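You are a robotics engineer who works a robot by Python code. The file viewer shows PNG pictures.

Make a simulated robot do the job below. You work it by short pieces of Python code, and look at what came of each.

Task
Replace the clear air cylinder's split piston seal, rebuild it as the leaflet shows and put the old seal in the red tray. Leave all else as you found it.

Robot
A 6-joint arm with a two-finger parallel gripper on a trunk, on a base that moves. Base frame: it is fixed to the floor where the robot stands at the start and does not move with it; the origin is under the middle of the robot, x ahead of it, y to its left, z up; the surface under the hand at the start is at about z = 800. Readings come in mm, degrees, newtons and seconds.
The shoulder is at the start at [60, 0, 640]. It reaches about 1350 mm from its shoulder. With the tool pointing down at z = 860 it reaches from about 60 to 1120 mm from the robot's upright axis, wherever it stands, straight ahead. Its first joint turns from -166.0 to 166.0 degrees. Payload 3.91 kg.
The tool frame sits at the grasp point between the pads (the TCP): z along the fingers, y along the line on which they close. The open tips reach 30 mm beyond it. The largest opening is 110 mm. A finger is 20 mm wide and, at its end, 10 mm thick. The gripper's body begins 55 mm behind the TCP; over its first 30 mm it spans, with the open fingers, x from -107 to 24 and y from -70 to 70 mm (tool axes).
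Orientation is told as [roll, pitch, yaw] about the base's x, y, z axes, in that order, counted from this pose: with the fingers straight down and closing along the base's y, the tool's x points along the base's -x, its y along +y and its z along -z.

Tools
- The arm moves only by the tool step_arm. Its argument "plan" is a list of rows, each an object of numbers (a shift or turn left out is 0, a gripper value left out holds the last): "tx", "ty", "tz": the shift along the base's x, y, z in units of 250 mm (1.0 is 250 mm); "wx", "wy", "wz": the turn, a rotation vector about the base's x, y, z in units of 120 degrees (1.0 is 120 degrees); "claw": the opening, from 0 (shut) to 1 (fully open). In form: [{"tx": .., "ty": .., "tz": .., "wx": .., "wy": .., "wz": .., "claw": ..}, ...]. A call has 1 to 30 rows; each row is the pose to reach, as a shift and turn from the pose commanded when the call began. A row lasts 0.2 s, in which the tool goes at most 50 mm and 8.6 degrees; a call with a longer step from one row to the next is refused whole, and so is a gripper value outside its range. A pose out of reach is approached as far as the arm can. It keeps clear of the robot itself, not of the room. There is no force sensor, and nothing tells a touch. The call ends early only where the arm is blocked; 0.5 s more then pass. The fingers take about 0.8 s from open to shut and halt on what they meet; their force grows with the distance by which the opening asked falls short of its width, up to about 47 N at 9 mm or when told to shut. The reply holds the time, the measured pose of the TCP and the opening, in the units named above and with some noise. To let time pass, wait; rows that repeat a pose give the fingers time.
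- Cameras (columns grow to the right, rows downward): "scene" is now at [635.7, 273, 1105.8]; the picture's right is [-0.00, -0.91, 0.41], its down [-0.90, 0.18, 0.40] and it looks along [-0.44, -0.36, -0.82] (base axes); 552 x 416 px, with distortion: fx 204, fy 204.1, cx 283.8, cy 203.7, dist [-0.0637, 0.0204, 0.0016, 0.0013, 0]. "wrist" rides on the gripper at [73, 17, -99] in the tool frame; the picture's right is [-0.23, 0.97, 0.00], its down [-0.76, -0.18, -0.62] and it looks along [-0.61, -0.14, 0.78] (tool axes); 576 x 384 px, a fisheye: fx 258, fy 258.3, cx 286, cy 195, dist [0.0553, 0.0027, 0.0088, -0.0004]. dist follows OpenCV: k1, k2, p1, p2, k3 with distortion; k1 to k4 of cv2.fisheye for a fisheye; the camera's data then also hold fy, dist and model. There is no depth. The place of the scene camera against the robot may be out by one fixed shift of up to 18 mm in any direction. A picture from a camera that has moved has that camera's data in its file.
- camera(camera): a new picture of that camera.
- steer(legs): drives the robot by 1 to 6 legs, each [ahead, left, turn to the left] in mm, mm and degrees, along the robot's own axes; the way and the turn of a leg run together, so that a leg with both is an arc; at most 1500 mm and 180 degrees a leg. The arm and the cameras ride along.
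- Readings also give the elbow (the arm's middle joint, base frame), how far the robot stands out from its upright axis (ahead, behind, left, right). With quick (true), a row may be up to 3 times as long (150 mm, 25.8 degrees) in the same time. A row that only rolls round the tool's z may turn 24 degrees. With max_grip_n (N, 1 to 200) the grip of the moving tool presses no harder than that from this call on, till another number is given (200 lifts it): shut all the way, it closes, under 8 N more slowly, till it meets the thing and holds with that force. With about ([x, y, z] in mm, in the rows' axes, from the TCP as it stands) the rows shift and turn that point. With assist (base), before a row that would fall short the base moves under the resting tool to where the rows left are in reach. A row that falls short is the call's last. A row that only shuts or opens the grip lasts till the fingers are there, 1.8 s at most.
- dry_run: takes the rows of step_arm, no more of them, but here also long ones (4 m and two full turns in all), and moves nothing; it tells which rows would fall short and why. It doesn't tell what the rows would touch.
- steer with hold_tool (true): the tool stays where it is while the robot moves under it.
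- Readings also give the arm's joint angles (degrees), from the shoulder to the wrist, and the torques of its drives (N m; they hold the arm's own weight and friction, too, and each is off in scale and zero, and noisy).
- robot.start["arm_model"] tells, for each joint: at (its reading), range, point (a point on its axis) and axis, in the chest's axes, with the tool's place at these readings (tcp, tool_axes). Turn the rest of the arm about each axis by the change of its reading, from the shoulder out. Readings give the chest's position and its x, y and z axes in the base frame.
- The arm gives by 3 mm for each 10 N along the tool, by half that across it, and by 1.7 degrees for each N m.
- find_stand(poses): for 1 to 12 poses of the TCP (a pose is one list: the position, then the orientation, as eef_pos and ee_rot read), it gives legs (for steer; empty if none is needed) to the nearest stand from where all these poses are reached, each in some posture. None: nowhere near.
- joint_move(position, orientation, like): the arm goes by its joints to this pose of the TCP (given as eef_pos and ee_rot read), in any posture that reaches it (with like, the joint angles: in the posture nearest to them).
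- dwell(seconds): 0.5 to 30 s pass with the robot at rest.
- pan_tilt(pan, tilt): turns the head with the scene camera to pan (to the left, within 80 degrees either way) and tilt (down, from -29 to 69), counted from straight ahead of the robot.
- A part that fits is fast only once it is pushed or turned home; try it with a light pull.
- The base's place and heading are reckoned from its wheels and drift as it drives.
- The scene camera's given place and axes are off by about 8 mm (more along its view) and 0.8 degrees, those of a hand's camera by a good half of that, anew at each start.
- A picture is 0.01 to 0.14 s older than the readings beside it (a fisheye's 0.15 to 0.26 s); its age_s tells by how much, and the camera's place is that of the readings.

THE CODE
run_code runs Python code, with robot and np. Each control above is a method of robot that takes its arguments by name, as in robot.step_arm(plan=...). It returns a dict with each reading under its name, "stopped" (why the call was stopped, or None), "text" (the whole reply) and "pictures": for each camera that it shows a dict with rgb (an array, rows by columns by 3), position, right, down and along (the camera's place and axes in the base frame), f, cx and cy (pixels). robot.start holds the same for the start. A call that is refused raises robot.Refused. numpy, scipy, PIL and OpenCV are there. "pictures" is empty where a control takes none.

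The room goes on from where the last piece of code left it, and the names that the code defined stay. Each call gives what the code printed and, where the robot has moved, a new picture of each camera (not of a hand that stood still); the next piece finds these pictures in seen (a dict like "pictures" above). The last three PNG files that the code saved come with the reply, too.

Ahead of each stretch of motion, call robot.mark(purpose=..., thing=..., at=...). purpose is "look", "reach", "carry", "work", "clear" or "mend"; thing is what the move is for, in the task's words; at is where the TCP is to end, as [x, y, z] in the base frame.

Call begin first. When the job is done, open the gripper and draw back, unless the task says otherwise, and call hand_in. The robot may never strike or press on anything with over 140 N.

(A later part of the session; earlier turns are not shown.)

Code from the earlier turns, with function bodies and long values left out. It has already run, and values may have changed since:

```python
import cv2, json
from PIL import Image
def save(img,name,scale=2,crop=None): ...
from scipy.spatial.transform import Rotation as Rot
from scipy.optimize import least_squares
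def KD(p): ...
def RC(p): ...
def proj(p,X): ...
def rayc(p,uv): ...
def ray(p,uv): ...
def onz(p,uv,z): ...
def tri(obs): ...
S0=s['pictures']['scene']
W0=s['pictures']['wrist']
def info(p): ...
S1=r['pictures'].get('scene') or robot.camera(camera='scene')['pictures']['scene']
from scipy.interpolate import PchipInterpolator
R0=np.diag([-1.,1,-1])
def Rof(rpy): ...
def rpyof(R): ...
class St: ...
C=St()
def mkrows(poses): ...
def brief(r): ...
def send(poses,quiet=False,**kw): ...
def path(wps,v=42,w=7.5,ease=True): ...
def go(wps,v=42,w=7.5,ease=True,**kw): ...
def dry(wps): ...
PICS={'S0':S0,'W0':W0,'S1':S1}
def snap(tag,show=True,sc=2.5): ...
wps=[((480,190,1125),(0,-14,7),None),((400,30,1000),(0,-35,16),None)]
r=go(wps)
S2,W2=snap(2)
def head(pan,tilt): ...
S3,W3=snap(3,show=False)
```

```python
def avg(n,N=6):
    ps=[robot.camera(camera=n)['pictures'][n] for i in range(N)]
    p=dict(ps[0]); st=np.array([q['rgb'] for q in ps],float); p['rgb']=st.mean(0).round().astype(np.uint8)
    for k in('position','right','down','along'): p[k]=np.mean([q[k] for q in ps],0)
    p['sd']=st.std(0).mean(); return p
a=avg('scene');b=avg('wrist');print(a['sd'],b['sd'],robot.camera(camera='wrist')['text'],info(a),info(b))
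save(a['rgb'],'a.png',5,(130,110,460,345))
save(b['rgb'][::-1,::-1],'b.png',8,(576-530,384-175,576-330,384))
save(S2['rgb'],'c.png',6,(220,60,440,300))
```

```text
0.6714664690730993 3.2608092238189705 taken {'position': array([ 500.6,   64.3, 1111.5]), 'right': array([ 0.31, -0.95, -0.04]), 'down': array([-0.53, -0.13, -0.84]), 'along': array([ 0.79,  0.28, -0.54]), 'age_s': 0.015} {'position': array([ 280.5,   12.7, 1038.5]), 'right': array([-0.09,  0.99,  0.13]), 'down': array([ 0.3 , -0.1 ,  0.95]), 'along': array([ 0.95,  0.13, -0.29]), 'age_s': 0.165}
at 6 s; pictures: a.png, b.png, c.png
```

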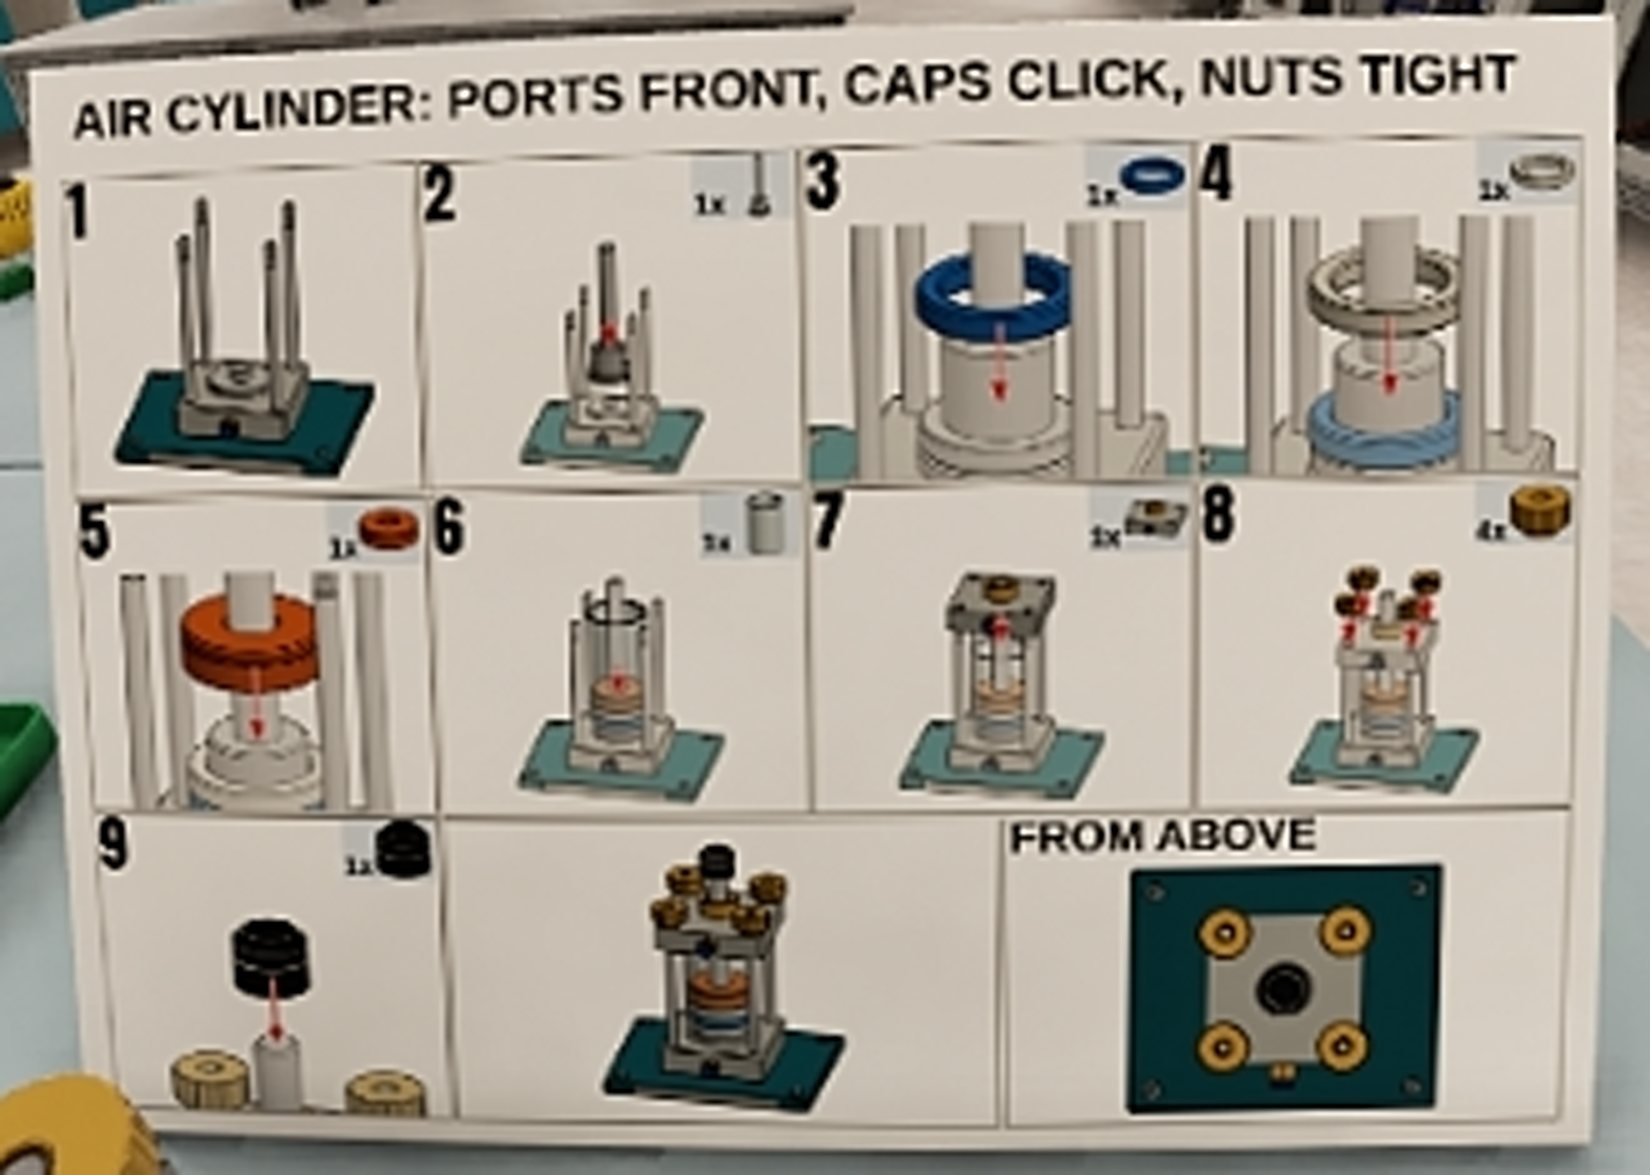

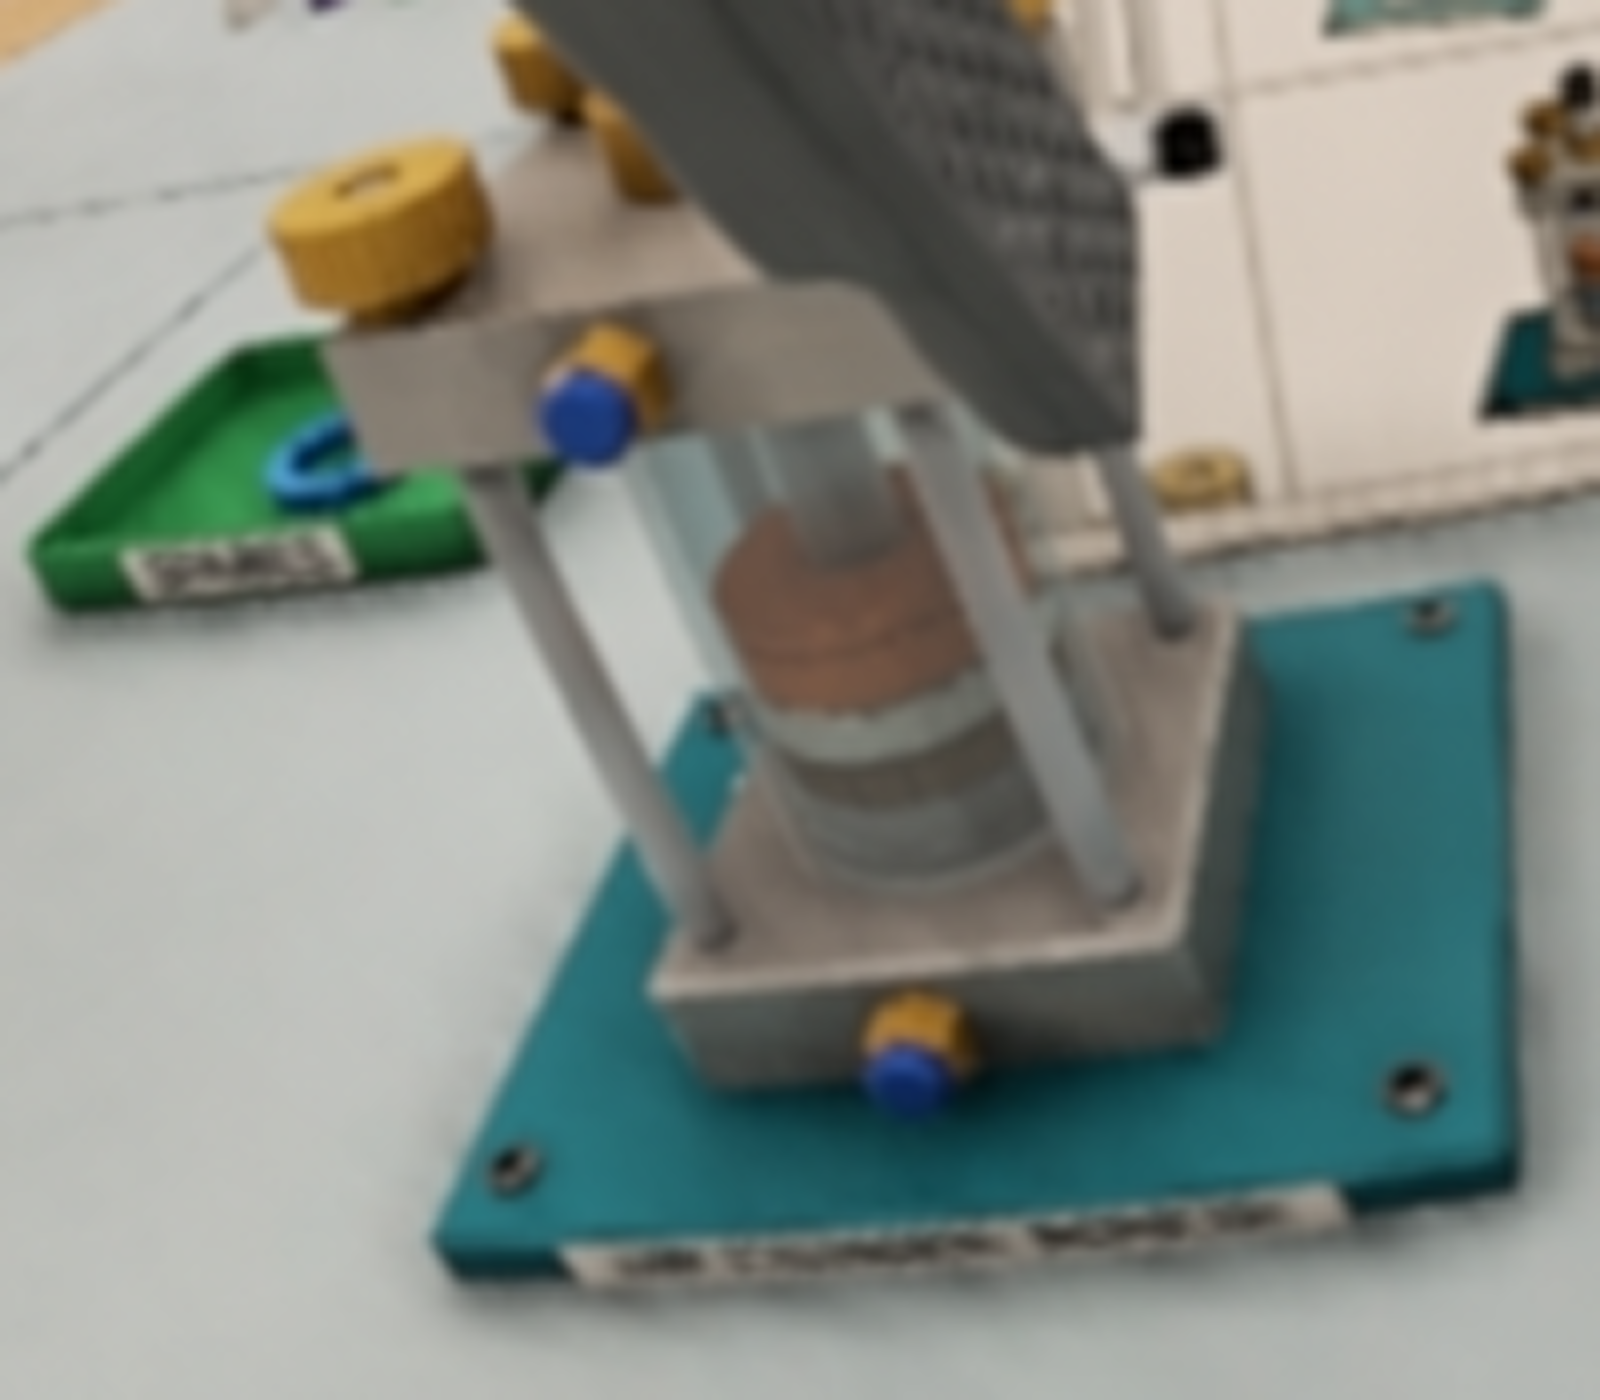

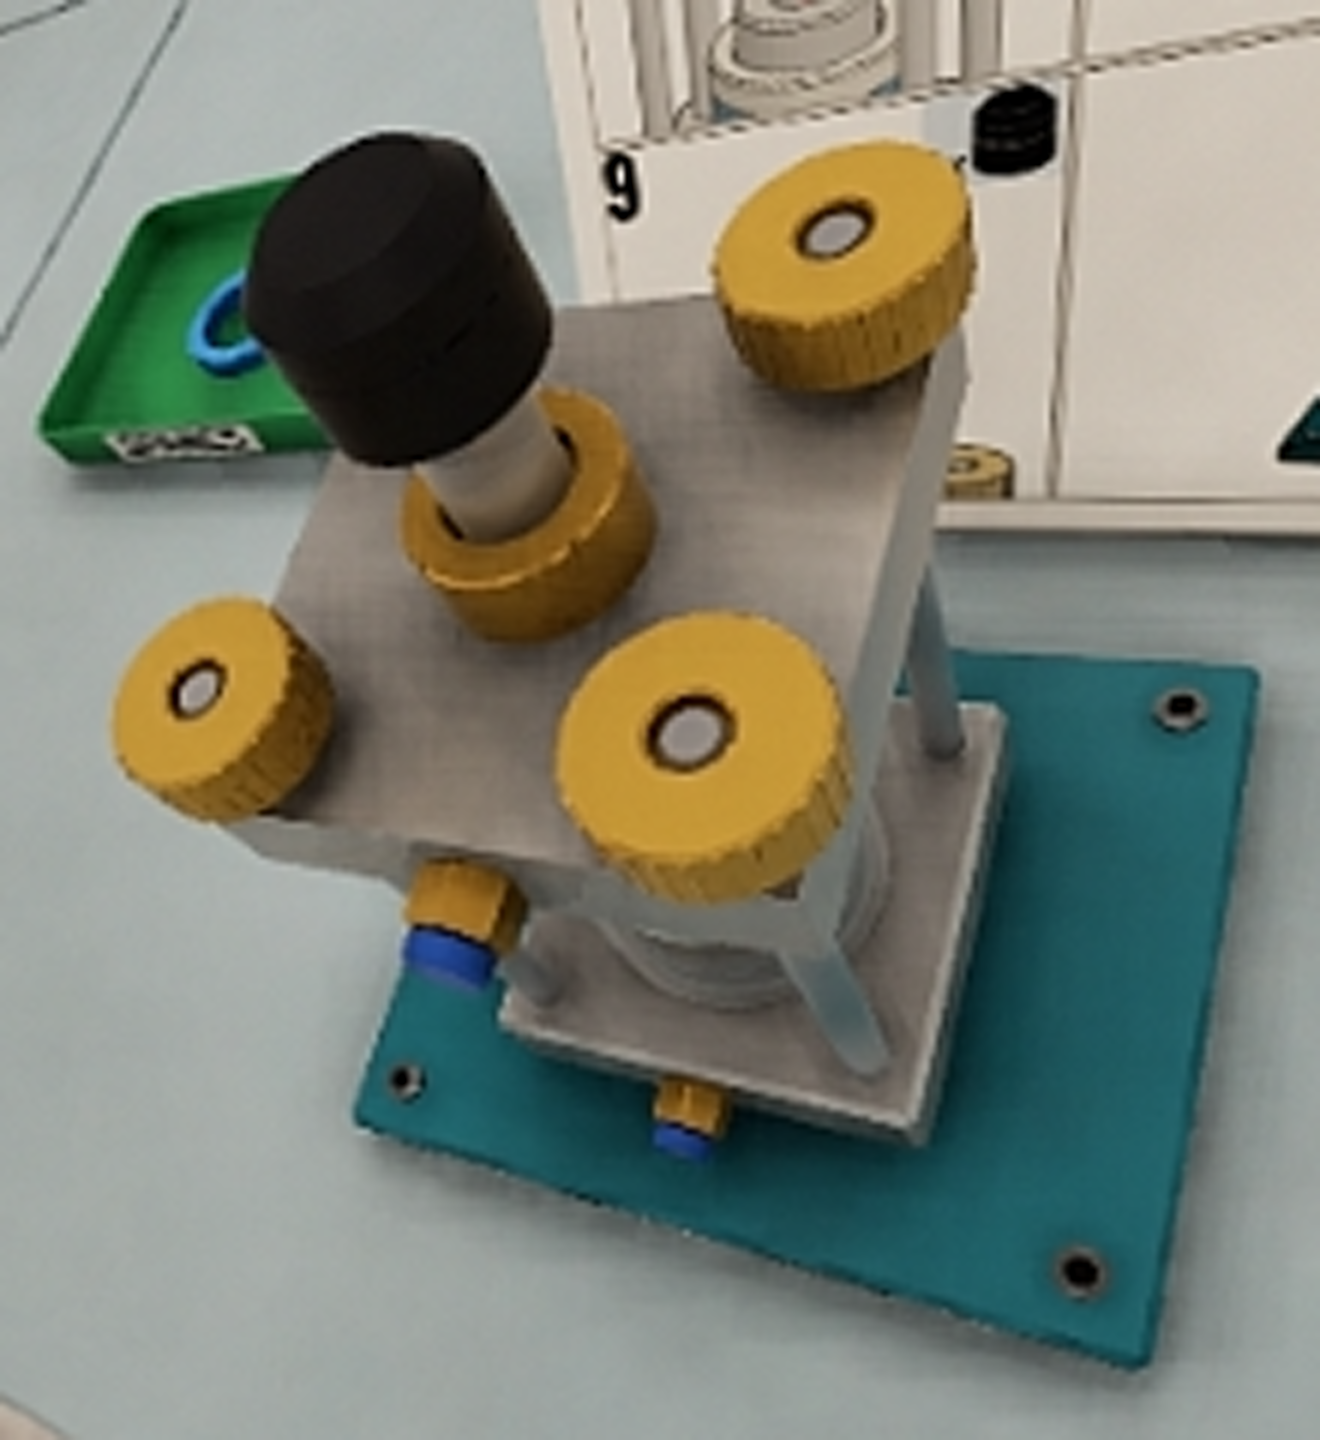

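```python
PICS['W3']=b; PICS['S3']=a
def refine_dark(img,uv,rad):
    g=cv2.resize(img,None,fx=4,fy=4,interpolation=cv2.INTER_CUBIC).astype(float)
    # screw heads: not teal (red channel close to or above green)
    c=(np.array(uv)+.5)*4-.5
    for it in range(4):
        yy,xx=np.mgrid[:g.shape[0],:g.shape[1]]
        m=(xx-c[0])**2+(yy-c[1])**2<(rad*4)**2
        t=(g[...,1]+g[...,2])/2-g[...,0]; bg=np.percentile(t[m],85); w=np.clip((bg*0.7-t)/(bg*0.4),0,1)*m
        c=np.array([(w*xx).sum(),(w*yy).sum()])/w.sum()
    return (c+.5)/4-.5
def refine_hole(img,uv,rad):
    g=cv2.resize(img,None,fx=4,fy=4,interpolation=cv2.INTER_CUBIC).astype(float)
    c=(np.array(uv)+.5)*4-.5
    for it in range(4):
        yy,xx=np.mgrid[:g.shape[0],:g.shape[1]]
        m=(xx-c[0])**2+(yy-c[1])**2<(rad*4)**2
        t=g[...,0]-g[...,2]; bg=np.percentile(t[m],85); w=np.clip((bg*0.85-t)/(bg*0.3),0,1)*m
        c=np.array([(w*xx).sum(),(w*yy).sum()])/w.sum()
    return (c+.5)/4-.5
OBS=[]
def add(pic,name,uv,sc=2.5,kind=None,rad=6,sig=0.6,off=(0,0)):
    uv=(np.array(uv,float)+.5)/sc-.5+off
    if kind=='s': uv=refine_dark(PICS[pic]['rgb'],uv,rad); sig=.35
    if kind=='n': uv=refine_hole(PICS[pic]['rgb'],uv,rad); sig=.35
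    OBS[:]=[o for o in OBS if not(o[0]==pic and o[1]==name)]
    OBS.append((pic,name,uv,sig))
# nuts: BL back-left, BR, FR, FL ; screws alike
add('S0','nBL',(607,664),kind='n',rad=8);add('S0','nBR',(766,580),kind='n',rad=8);add('S0','nFR',(795,687),kind='n',rad=6)
add('S0','sBL',(463,497),kind='s',rad=5.5);add('S0','sBR',(691,399),kind='s',rad=4.5);add('S0','sFL',(549,636),kind='s',rad=3.5)
add('W0','nBL',(502,134),kind='n',rad=9);add('W0','nBR',(369,239),kind='n',rad=8);add('W0','nFR',(261,102),kind='n',rad=8)
add('W0','sBL',(667,94),kind='s',rad=6);add('W0','sBR',(462,230),kind='s',rad=5)
add('S1','sBL',(1266,710),kind='s',rad=9);add('S1','sFL',(1305,941),kind='s',rad=9)
add('S2','nBR',(900,245),kind='n',rad=9);add('S2','nFR',(838,454),kind='n',rad=11);add('S2','nFL',(632,437),kind='n',rad=8)
add('S2','sBR',(1042,444),kind='s',rad=6.5);add('S2','sFR',(1000,680),kind='s',rad=8);add('S2','sFL',(719,600),kind='s',rad=5)
add('W3','sFR',(880,96),kind='s',rad=6);add('W3','sFL',(1160,70),kind='s',rad=5.5);add('W3','sBR',(875,243),kind='s',rad=4);add('W3','nFL',(1207,376),kind='n',rad=6)
add('S3','nBL',(122,1040),3,kind='n',rad=13);add('S3','nBR',(402,1037),3,kind='n',rad=12);add('S3','sBR',(706,1140),3,kind='s',rad=8)
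add('S0','leafBL',(424,410),sig=1);add('W0','leafBL',(710,172),sig=1);add('S1','leafBL',(1256,598),sig=1)
add('S0','leafBR',(1010,200),sig=2);add('W0','leafBR',(272,465),sig=2);add('S3','leafBR',(1345,1016),3,sig=1);add('W3','leafBR',(485,362),sig=1)
add('W0','foot',(843,413),sig=1);add('S1','foot',(1192,158),sig=1);add('S3','foot',(98,629),3,sig=100)
add('W0','T',(1267,414),sig=.8);add('S1','T',(578,163),sig=.8);add('S2','T',(637,131),sig=.8);add('S3','T',(340,614),3,sig=.8)
add('W0','seal',(1042,184));add('S1','seal',(843,465));add('S3','seal',(259,835),3,sig=1)
add('S0','edge',(150,968),sig=1);add('S1','edge',(755,888),sig=1);add('S2','edge',(385,627),sig=1)
OBS[:]=[o for o in OBS if o[3]<50]
for k in('S0','W0','S1'): PICS[k]['tcp']=np.array([580.7,320.7,1083.3]);PICS[k]['rot']=np.array([-.1,-.05,-.1])
for k in('S3','W3'): PICS[k]['tcp']=np.array([397.8,29.6,1000.7]);PICS[k]['rot']=np.array([-.1,-35.1,16.4])
CAL={'S':np.zeros(9),'W':np.zeros(9)}
def corr(p,k,c=None,e=None):
    c=CAL[k] if c is None else c
    R=RC(p); pos=p['position']+R@c[:3]+c[6:9]; R2=R@Rot.from_rotvec(np.radians(c[3:6])).as_matrix()
    if e is not None:
        pos=pos+e[:3]; R2=Rot.from_rotvec(np.radians(e[3:6])).as_matrix()@R2
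    q=dict(p);q['position']=pos;q['right'],q['down'],q['along']=R2.T;return q
PE={};PT={}
def cam(tag,e=True): return corr(PICS[tag],tag[0],e=PE.get(tag) if e else None)
def BA(extra=None,ps=(0.6,0.12),verbose=True,shift=6):
    names=sorted({o[1] for o in OBS}); names=[n for n in names if sum(o[1]==n for o in OBS)>1]
    pics=sorted({o[0] for o in OBS}); 
    X0=[PT[n] if n in PT else tri([(cam(o[0]),o[2]) for o in OBS if o[1]==n])[0] for n in names]
    x0=np.r_[CAL['S'],CAL['W'][:6],np.ravel([PE.get(k,np.zeros(6)) for k in pics]),np.ravel(X0)]
    by={k:[o for o in OBS if o[0]==k and o[1] in names] for k in pics}
    def un(x): return {'S':x[:9],'W':np.r_[x[9:15],0,0,0]},dict(zip(pics,x[15:15+6*len(pics)].reshape(-1,6))),dict(zip(names,x[15+6*len(pics):].reshape(-1,3)))
    def f(x):
        c,e,P=un(x);res=[]
        for k in pics:
            if not by[k]: continue
            q=corr(PICS[k],k[0],c[k[0]],e[k])
            res.append(((proj(q,[P[o[1]] for o in by[k]])-[o[2] for o in by[k]])/np.array([o[3] for o in by[k]])[:,None]).ravel())
        for k in pics: res.append(e[k]/np.repeat(ps,3))
        res.append(c['S']/[6,6,10,.8,.8,.8,shift,shift,shift]);res.append(c['W'][:6]/[4,4,5,.5,.5,.5])
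        if extra: res.append(extra(c,e,P))
        return np.concatenate(res)
    sol=least_squares(f,x0,loss='soft_l1',f_scale=2)
    c,e,P=un(sol.x);CAL.update(c);PE.update(e);PT.update(P)
    sd=np.sqrt(np.diag(np.linalg.pinv(sol.jac.T@sol.jac)));cs,_,Ps=un(sd)
    print('cost',sol.cost,'n',len(sol.fun)-len(x0));print('S',c['S'],'sd',cs['S']);print('W',c['W'][:6],'sd',cs['W'][:6])
    for n in names: print(n,P[n],'sd',Ps[n])
    if verbose:
        for k in pics: print(k,e[k],' '.join('%s:%.1f'%(o[1],np.linalg.norm(proj(cam(k),P[o[1]])[0]-o[2])) for o in by[k]))
def flat(c,e,P):
    r=[]
    for g in (['nBL','nBR','nFR','nFL'],['sBL','sBR','sFR','sFL'],['T','leafBL','leafBR','foot']):
        z=np.array([P[n][2] for n in g]); r+=list((z-z.mean())/(.3 if g[0]!='T' else 1.5))
    return np.array(r)
BA(flat)
```

```text
cost 47.161700302919 n 60
S [ 0.24 -1.71  1.67  0.01  0.34 -0.29  2.55  8.36 -0.47] sd [1.26 1.   0.82 0.16 0.18 0.13 2.37 3.96 2.53]
W [-4.32 -1.81 -5.8  -0.16  0.11 -0.23] sd [3.72 2.75 2.61 0.21 0.22 0.17]
T [827.49 744.78 800.8 ] sd [3.17 6.65 3.5 ]
edge [207.88 563.55 795.31] sd [5.06 5.28 3.74]
foot [755.86 367.63 801.29] sd [2.71 4.17 3.55]
leafBL [570.8  311.97 802.43] sd [2.56 4.07 3.34]
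leafBR [690.8  -93.25 802.08] sd [3.11 4.34 3.33]
nBL [510.38 257.27 963.34] sd [2.45 3.92 2.51]
nBR [529.09 193.42 963.08] sd [2.4  3.94 2.5 ]
nFL [446.23 237.6  963.76] sd [2.5  4.07 2.53]
nFR [465.55 174.5  963.08] sd [2.47 3.95 2.5 ]
sBL [522.3  300.8  812.36] sd [2.52 4.01 2.59]
sBR [563.43 162.56 812.51] sd [2.4  3.96 2.57]
sFL [411.47 267.59 812.4 ] sd [2.68 4.02 2.57]
sFR [453.26 129.37 812.25] sd [2.5  3.93 2.57]
seal [609.86 508.44 809.19] sd [2.59 4.5  3.56]
S0 [ 0.11  0.2   0.17 -0.07 -0.05 -0.02] nBL:0.2 nBR:0.1 nFR:0.1 sBL:0.3 sBR:0.1 sFL:0.3 leafBL:0.5 leafBR:2.5 edge:0.5
S1 [-0.03  0.32 -0.68  0.17 -0.1   0.08] sBL:0.3 sFL:0.7 leafBL:0.4 foot:0.4 T:0.5 seal:0.2 edge:0.6
S2 [-0.32 -0.29  0.53 -0.06  0.12 -0.  ] nBR:0.1 nFR:0.1 nFL:0.2 sBR:0.1 sFR:0.3 sFL:0.6 T:0.4 edge:0.2
S3 [ 0.26 -0.15 -0.06 -0.02 -0.04 -0.06] nBL:0.1 nBR:0.2 sBR:0.2 leafBR:0.9 T:0.6 seal:0.3
W0 [ 0.07 -0.87  0.44 -0.11 -0.04 -0.04] nBL:0.1 nBR:0.2 nFR:0.2 sBL:0.1 sBR:0.2 leafBL:1.1 leafBR:2.2 foot:0.8 T:0.5 seal:0.1
W3 [-0.1   0.75 -0.44  0.03  0.05  0.11] sFR:0.4 sFL:1.7 sBR:0.1 nFL:3.4 leafBR:1.7
at 6 s; pictures: none, as the robot has not moved
```

```python
def circ(c,r,z,n=72):
    a=np.linspace(0,2*np.pi,n+1);return np.c_[c[0]+r*np.cos(a),c[1]+r*np.sin(a),np.full(n+1,z)]
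def overlay(tag,curves,name,crop=None,sc=6,flip=False,gam=1.0,q=None):
    q=q or cam(tag);img=q['rgb'];H,W=img.shape[:2]
    if gam!=1: img=(255*(img/255.)**gam).astype(np.uint8)
    x0,y0,x1,y1=crop or (0,0,W,H)
    im=cv2.resize(img[y0:y1,x0:x1],None,fx=sc,fy=sc,interpolation=cv2.INTER_CUBIC).copy()
    cols=[(255,0,0),(0,255,0),(0,128,255),(255,0,255),(255,255,0),(0,255,255),(255,255,255)]
    for i,cv in enumerate(curves):
        uv=(proj(q,cv)-[x0,y0]+.5)*sc-.5
        if len(uv)==1: cv2.drawMarker(im,tuple(int(v) for v in uv[0]),cols[i%7],cv2.MARKER_CROSS,14,1)
        else: cv2.polylines(im,[np.clip(uv*16,-1e6,1e6).astype(np.int32)],False,cols[i%7],1,cv2.LINE_AA,4)
    if flip: im=im[::-1,::-1]
    Image.fromarray(np.ascontiguousarray(im)).save(name);return im
def geom():
    global CEN,YAW,ZN,EX,EY
    n=np.array([PT[k] for k in('nFL','nFR','nBL','nBR')]);CEN=n.mean(0)[:2];ZN=n[:,2].mean()
    ex=(n[2]+n[3]-n[0]-n[1])[:2]/2;ey=(n[0]+n[2]-n[1]-n[3])[:2]/2
    YAW=np.degrees(np.arctan2(ex[1]-ey[0],ex[0]+ey[1]));print(CEN,ZN,YAW,np.linalg.norm(ex),np.linalg.norm(ey))
    EX=np.array([np.cos(np.radians(YAW)),np.sin(np.radians(YAW))]);EY=np.array([-EX[1],EX[0]])
geom()
def L(a,b,z): return np.r_[CEN+a*EX+b*EY,z]
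def sq(h,z,hy=None):
    hy=hy or h
    P=np.array([L(h,hy,z),L(h,-hy,z),L(-h,-hy,z),L(-h,hy,z),L(h,hy,z)])
    return np.concatenate([np.linspace(a,b,12) for a,b in zip(P,P[1:])])
def toL(X): X=np.array(X);return np.array([(X[:2]-CEN)@EX,(X[:2]-CEN)@EY,X[2]])
def pix(uv,sc,off=(0,0)): return (np.array(uv,float)+.5)/sc-.5+off
def onplane(q,uv,P0,n):
    d=ray(q,uv)[0];return q['position']+d*((np.array(P0)-q['position'])@n)/(d@n)
def onaxis(q,uv,c,r,near=True):
    d=ray(q,uv)[0];o=q['position'][:2]-c[:2];A=d[:2]@d[:2];B=o@d[:2];Cc=o@o-r*r;disc=B*B-A*Cc
    t=(-B-(1 if near else -1)*np.sqrt(max(disc,0)))/A;return q['position']+t*d
print('leaflet top', [toL(tri([(cam('S3'),pix(u,3))  ,(cam('W0'),pix(w,2.5))])[0]) for u,w in [((447,648),(778,438))]], toL(PT['leafBL']),toL(PT['leafBR']))
cur=[circ(CEN,9,1012),circ(CEN,12,1007),circ(CEN,12,990),circ(CEN,14,958),circ(PT['nFR'],14,ZN),circ(PT['nFR'],14,ZN-12),sq(42,945),sq(42,925),sq(42,834)]
overlay('S2',cur,'a.png',(220,60,440,300),6,gam=.7)
overlay('W0',cur,'b.png',(70,0,290,120),7,gam=.7)
overlay('W3',cur+[circ(CEN,20,z) for z in(845,855,865,880)],'c.png',(330,0,530,190),7,flip=True)
```

```text
[487.82 215.7 ] 963.3132710454453 16.74467562461218 66.69251946154246 66.26222478703596
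leaflet top [array([194.97,  54.81, 955.23])] [107.21  68.28 802.43] [ 105.37 -354.33  802.08]
at 6 s; pictures: a.png, b.png, c.png
```

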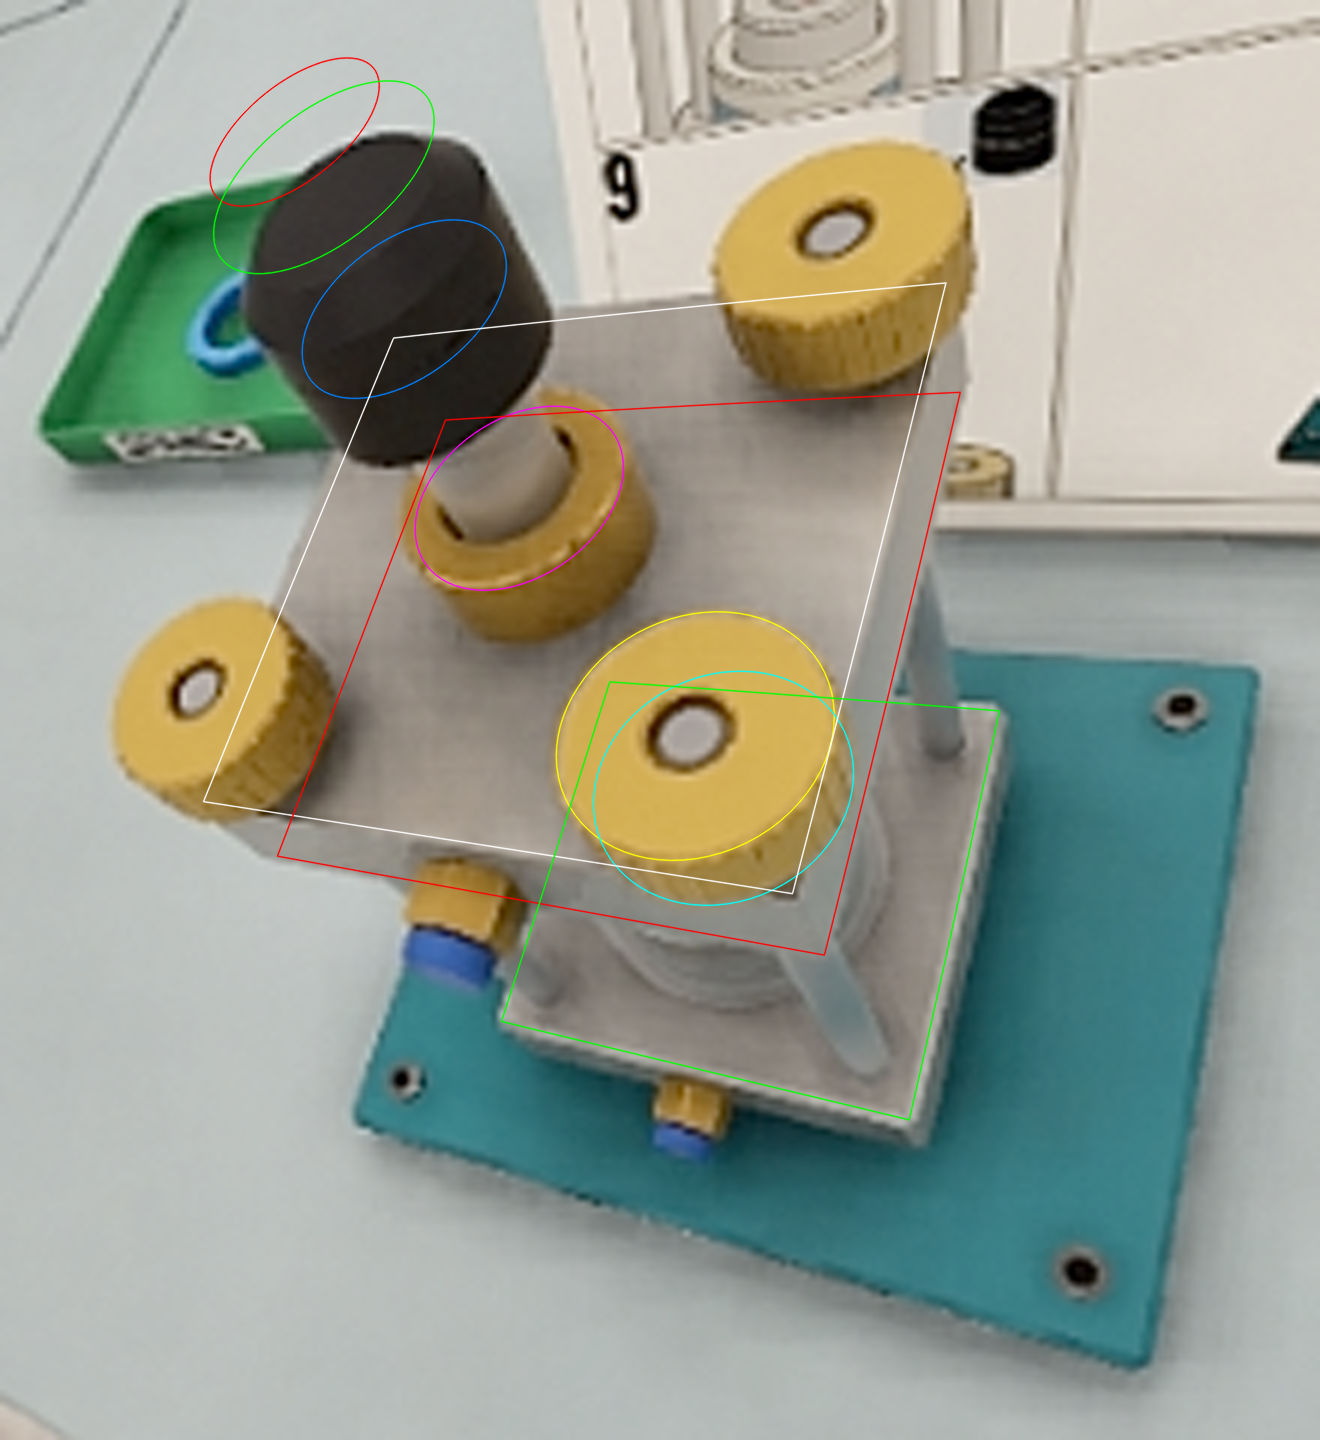

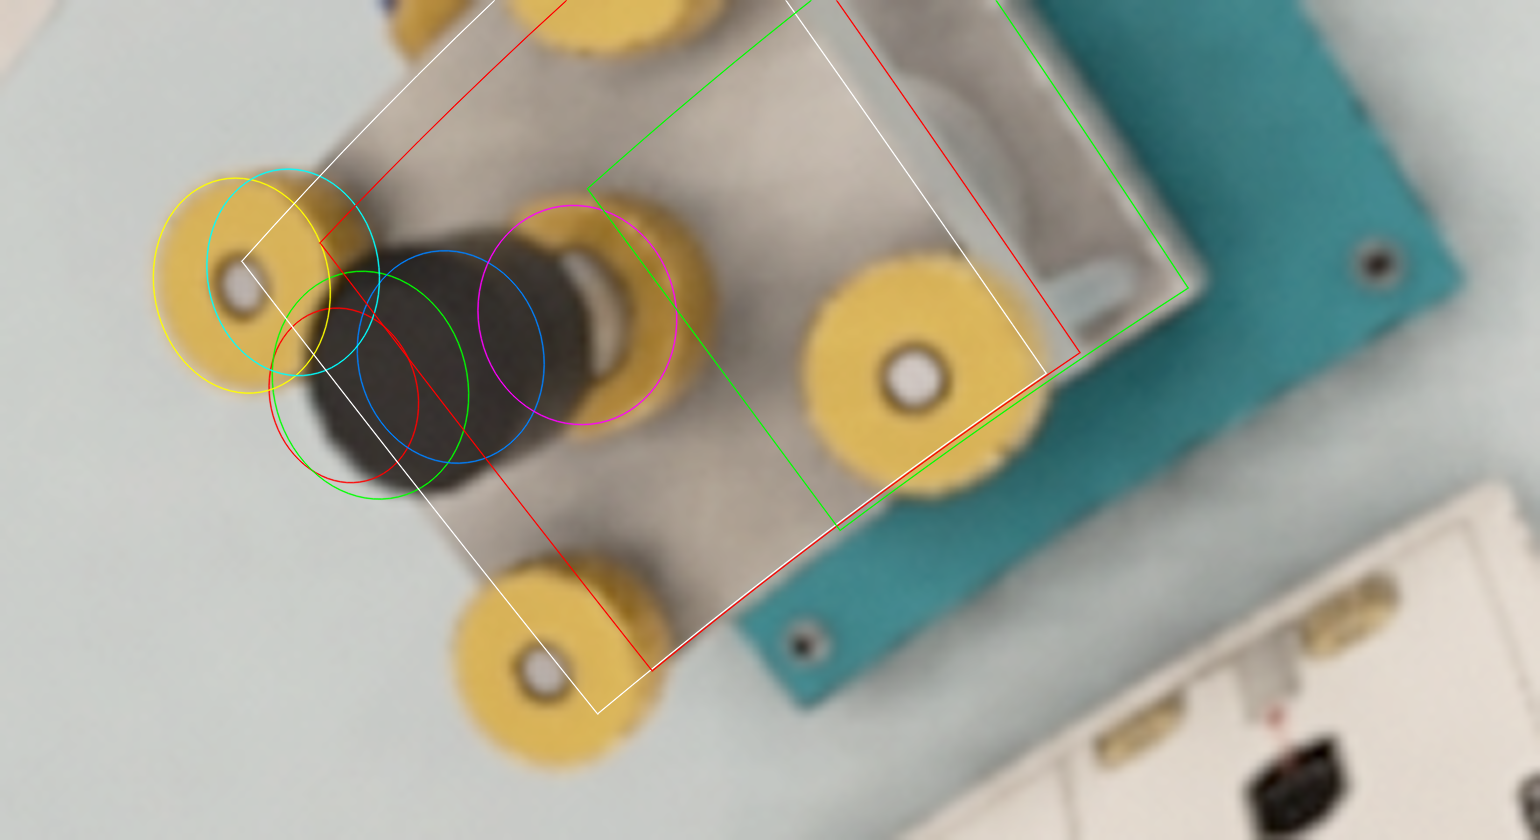

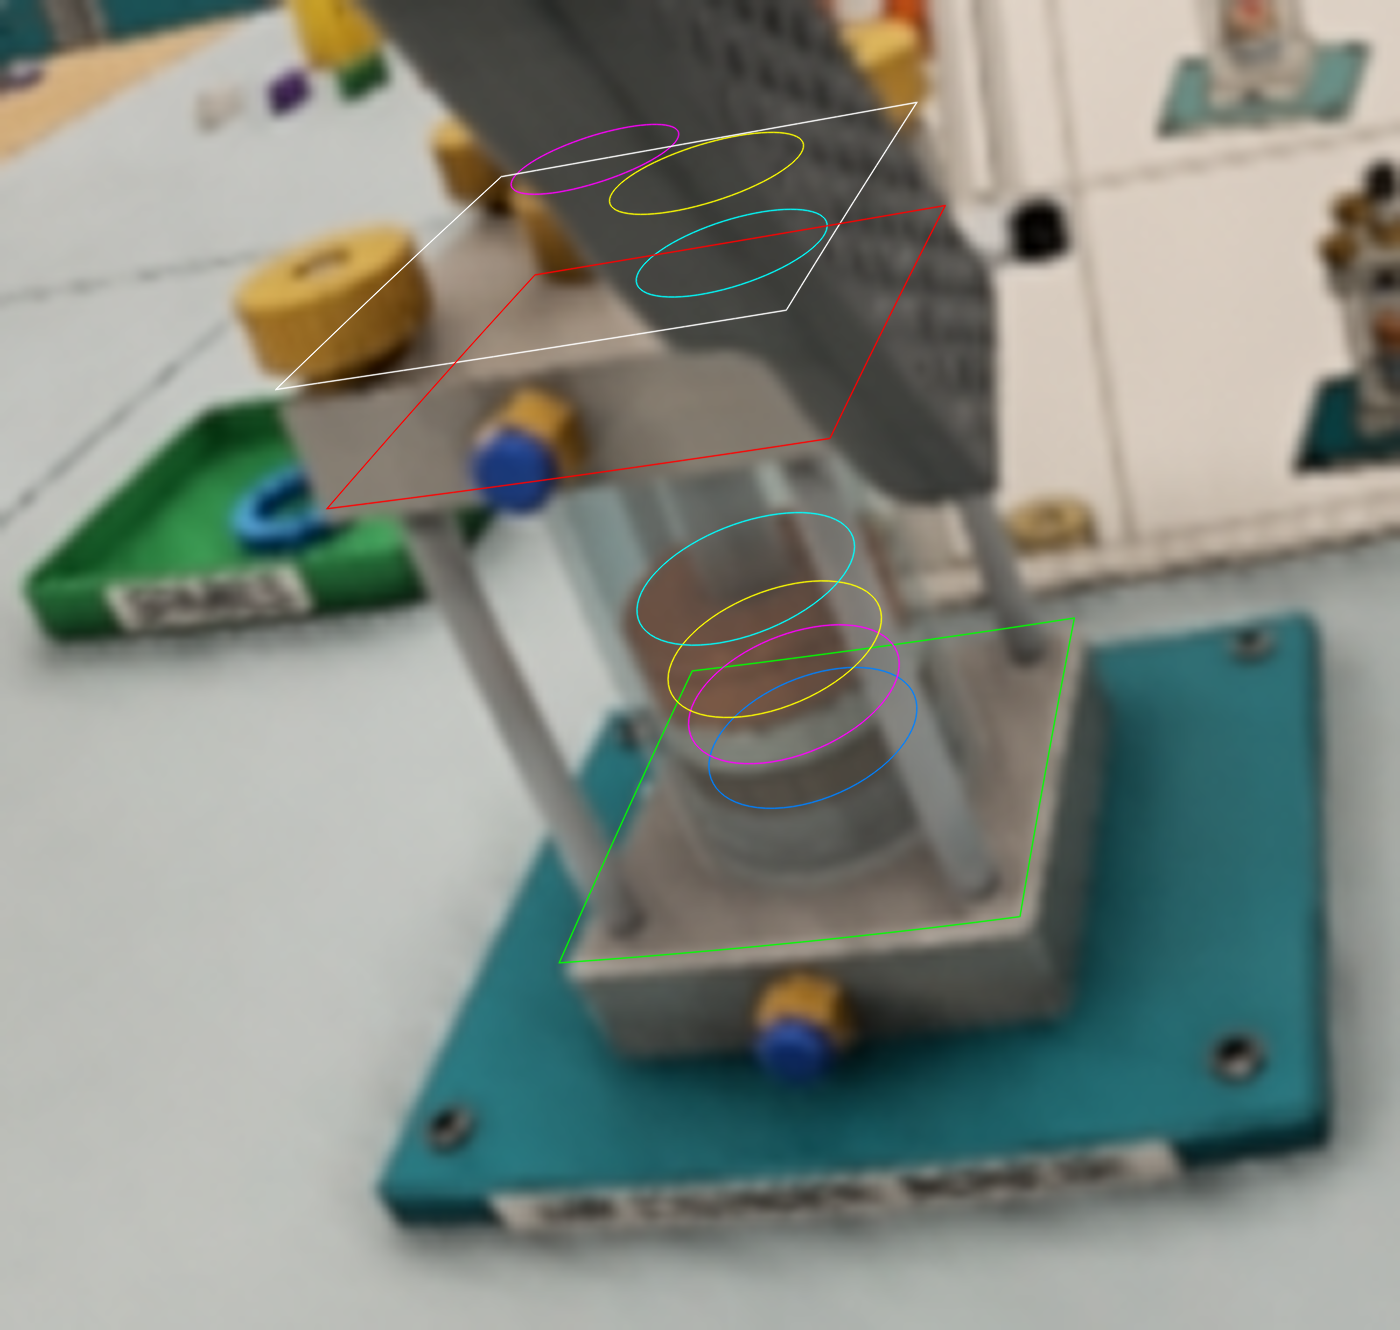

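```python
robot.mark(purpose="reach",thing="black rod cap",at=[CEN[0],CEN[1],1008])
go([((445,120,1062),(0,-15,16.7),80),((CEN[0],CEN[1],1065),(0,0,16.7),50)])
head(0,28)
def snap(tag,show=True,sc=2.5,N=3):
    out=[]
    for n,k in (('scene','S'),('wrist','W')):
        p=avg(n,N if k=='W' else 1); p['tcp']=np.array(C.last['eef_pos']);p['rot']=np.array(C.last['ee_rot']);p['head']=C.last.get('head pan, tilt');p['open']=C.last['opening'];p['cmd']=(C.p.copy(),C.R.copy())
        PICS[k+str(tag)]=p; out.append(p)
        if show: save(p['rgb'],k+'.png',sc)
    return out
snap(4);print(info(PICS['S4']))
```

```text
t 8.5 pos [484.8, 212.2, 1064.4] rot [0.1, -0.1, 16.7] open 50.2 stopped None | cmd [ 487.82  215.7  1065.  ] [ 0.   0.  16.7] 
   q [-26.7, -11.7, 0.0, 102.1, -0.1, 89.3, 10.0] tq [-0.3, -15.99, 0.79, -28.11, 0.08, -0.23, 0.03]
t 10.1 pos [484.9, 212.4, 1064.3] rot [0.1, -0.1, 16.7] open 50.2 stopped None | cmd [ 487.82  215.7  1065.  ] [ 0.   0.  16.7] 
   q [-26.8, -11.7, 0.0, 102.1, -0.1, 89.3, 10.0] tq [0.55, -15.69, 0.42, -28.02, 0.06, -0.14, 0.03]
[601.0, 305.0, 305.0, 305.0] [0.1, 27.9]
{'position': array([ 534.5,  228.4, 1078.8]), 'right': array([ 0.29, -0.96, -0.  ]), 'down': array([-0.85, -0.25,  0.47]), 'along': array([-0.45, -0.13, -0.88]), 'age_s': 0.014}
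at 10 s; pictures: scene, wrist, S.png, W.png
```

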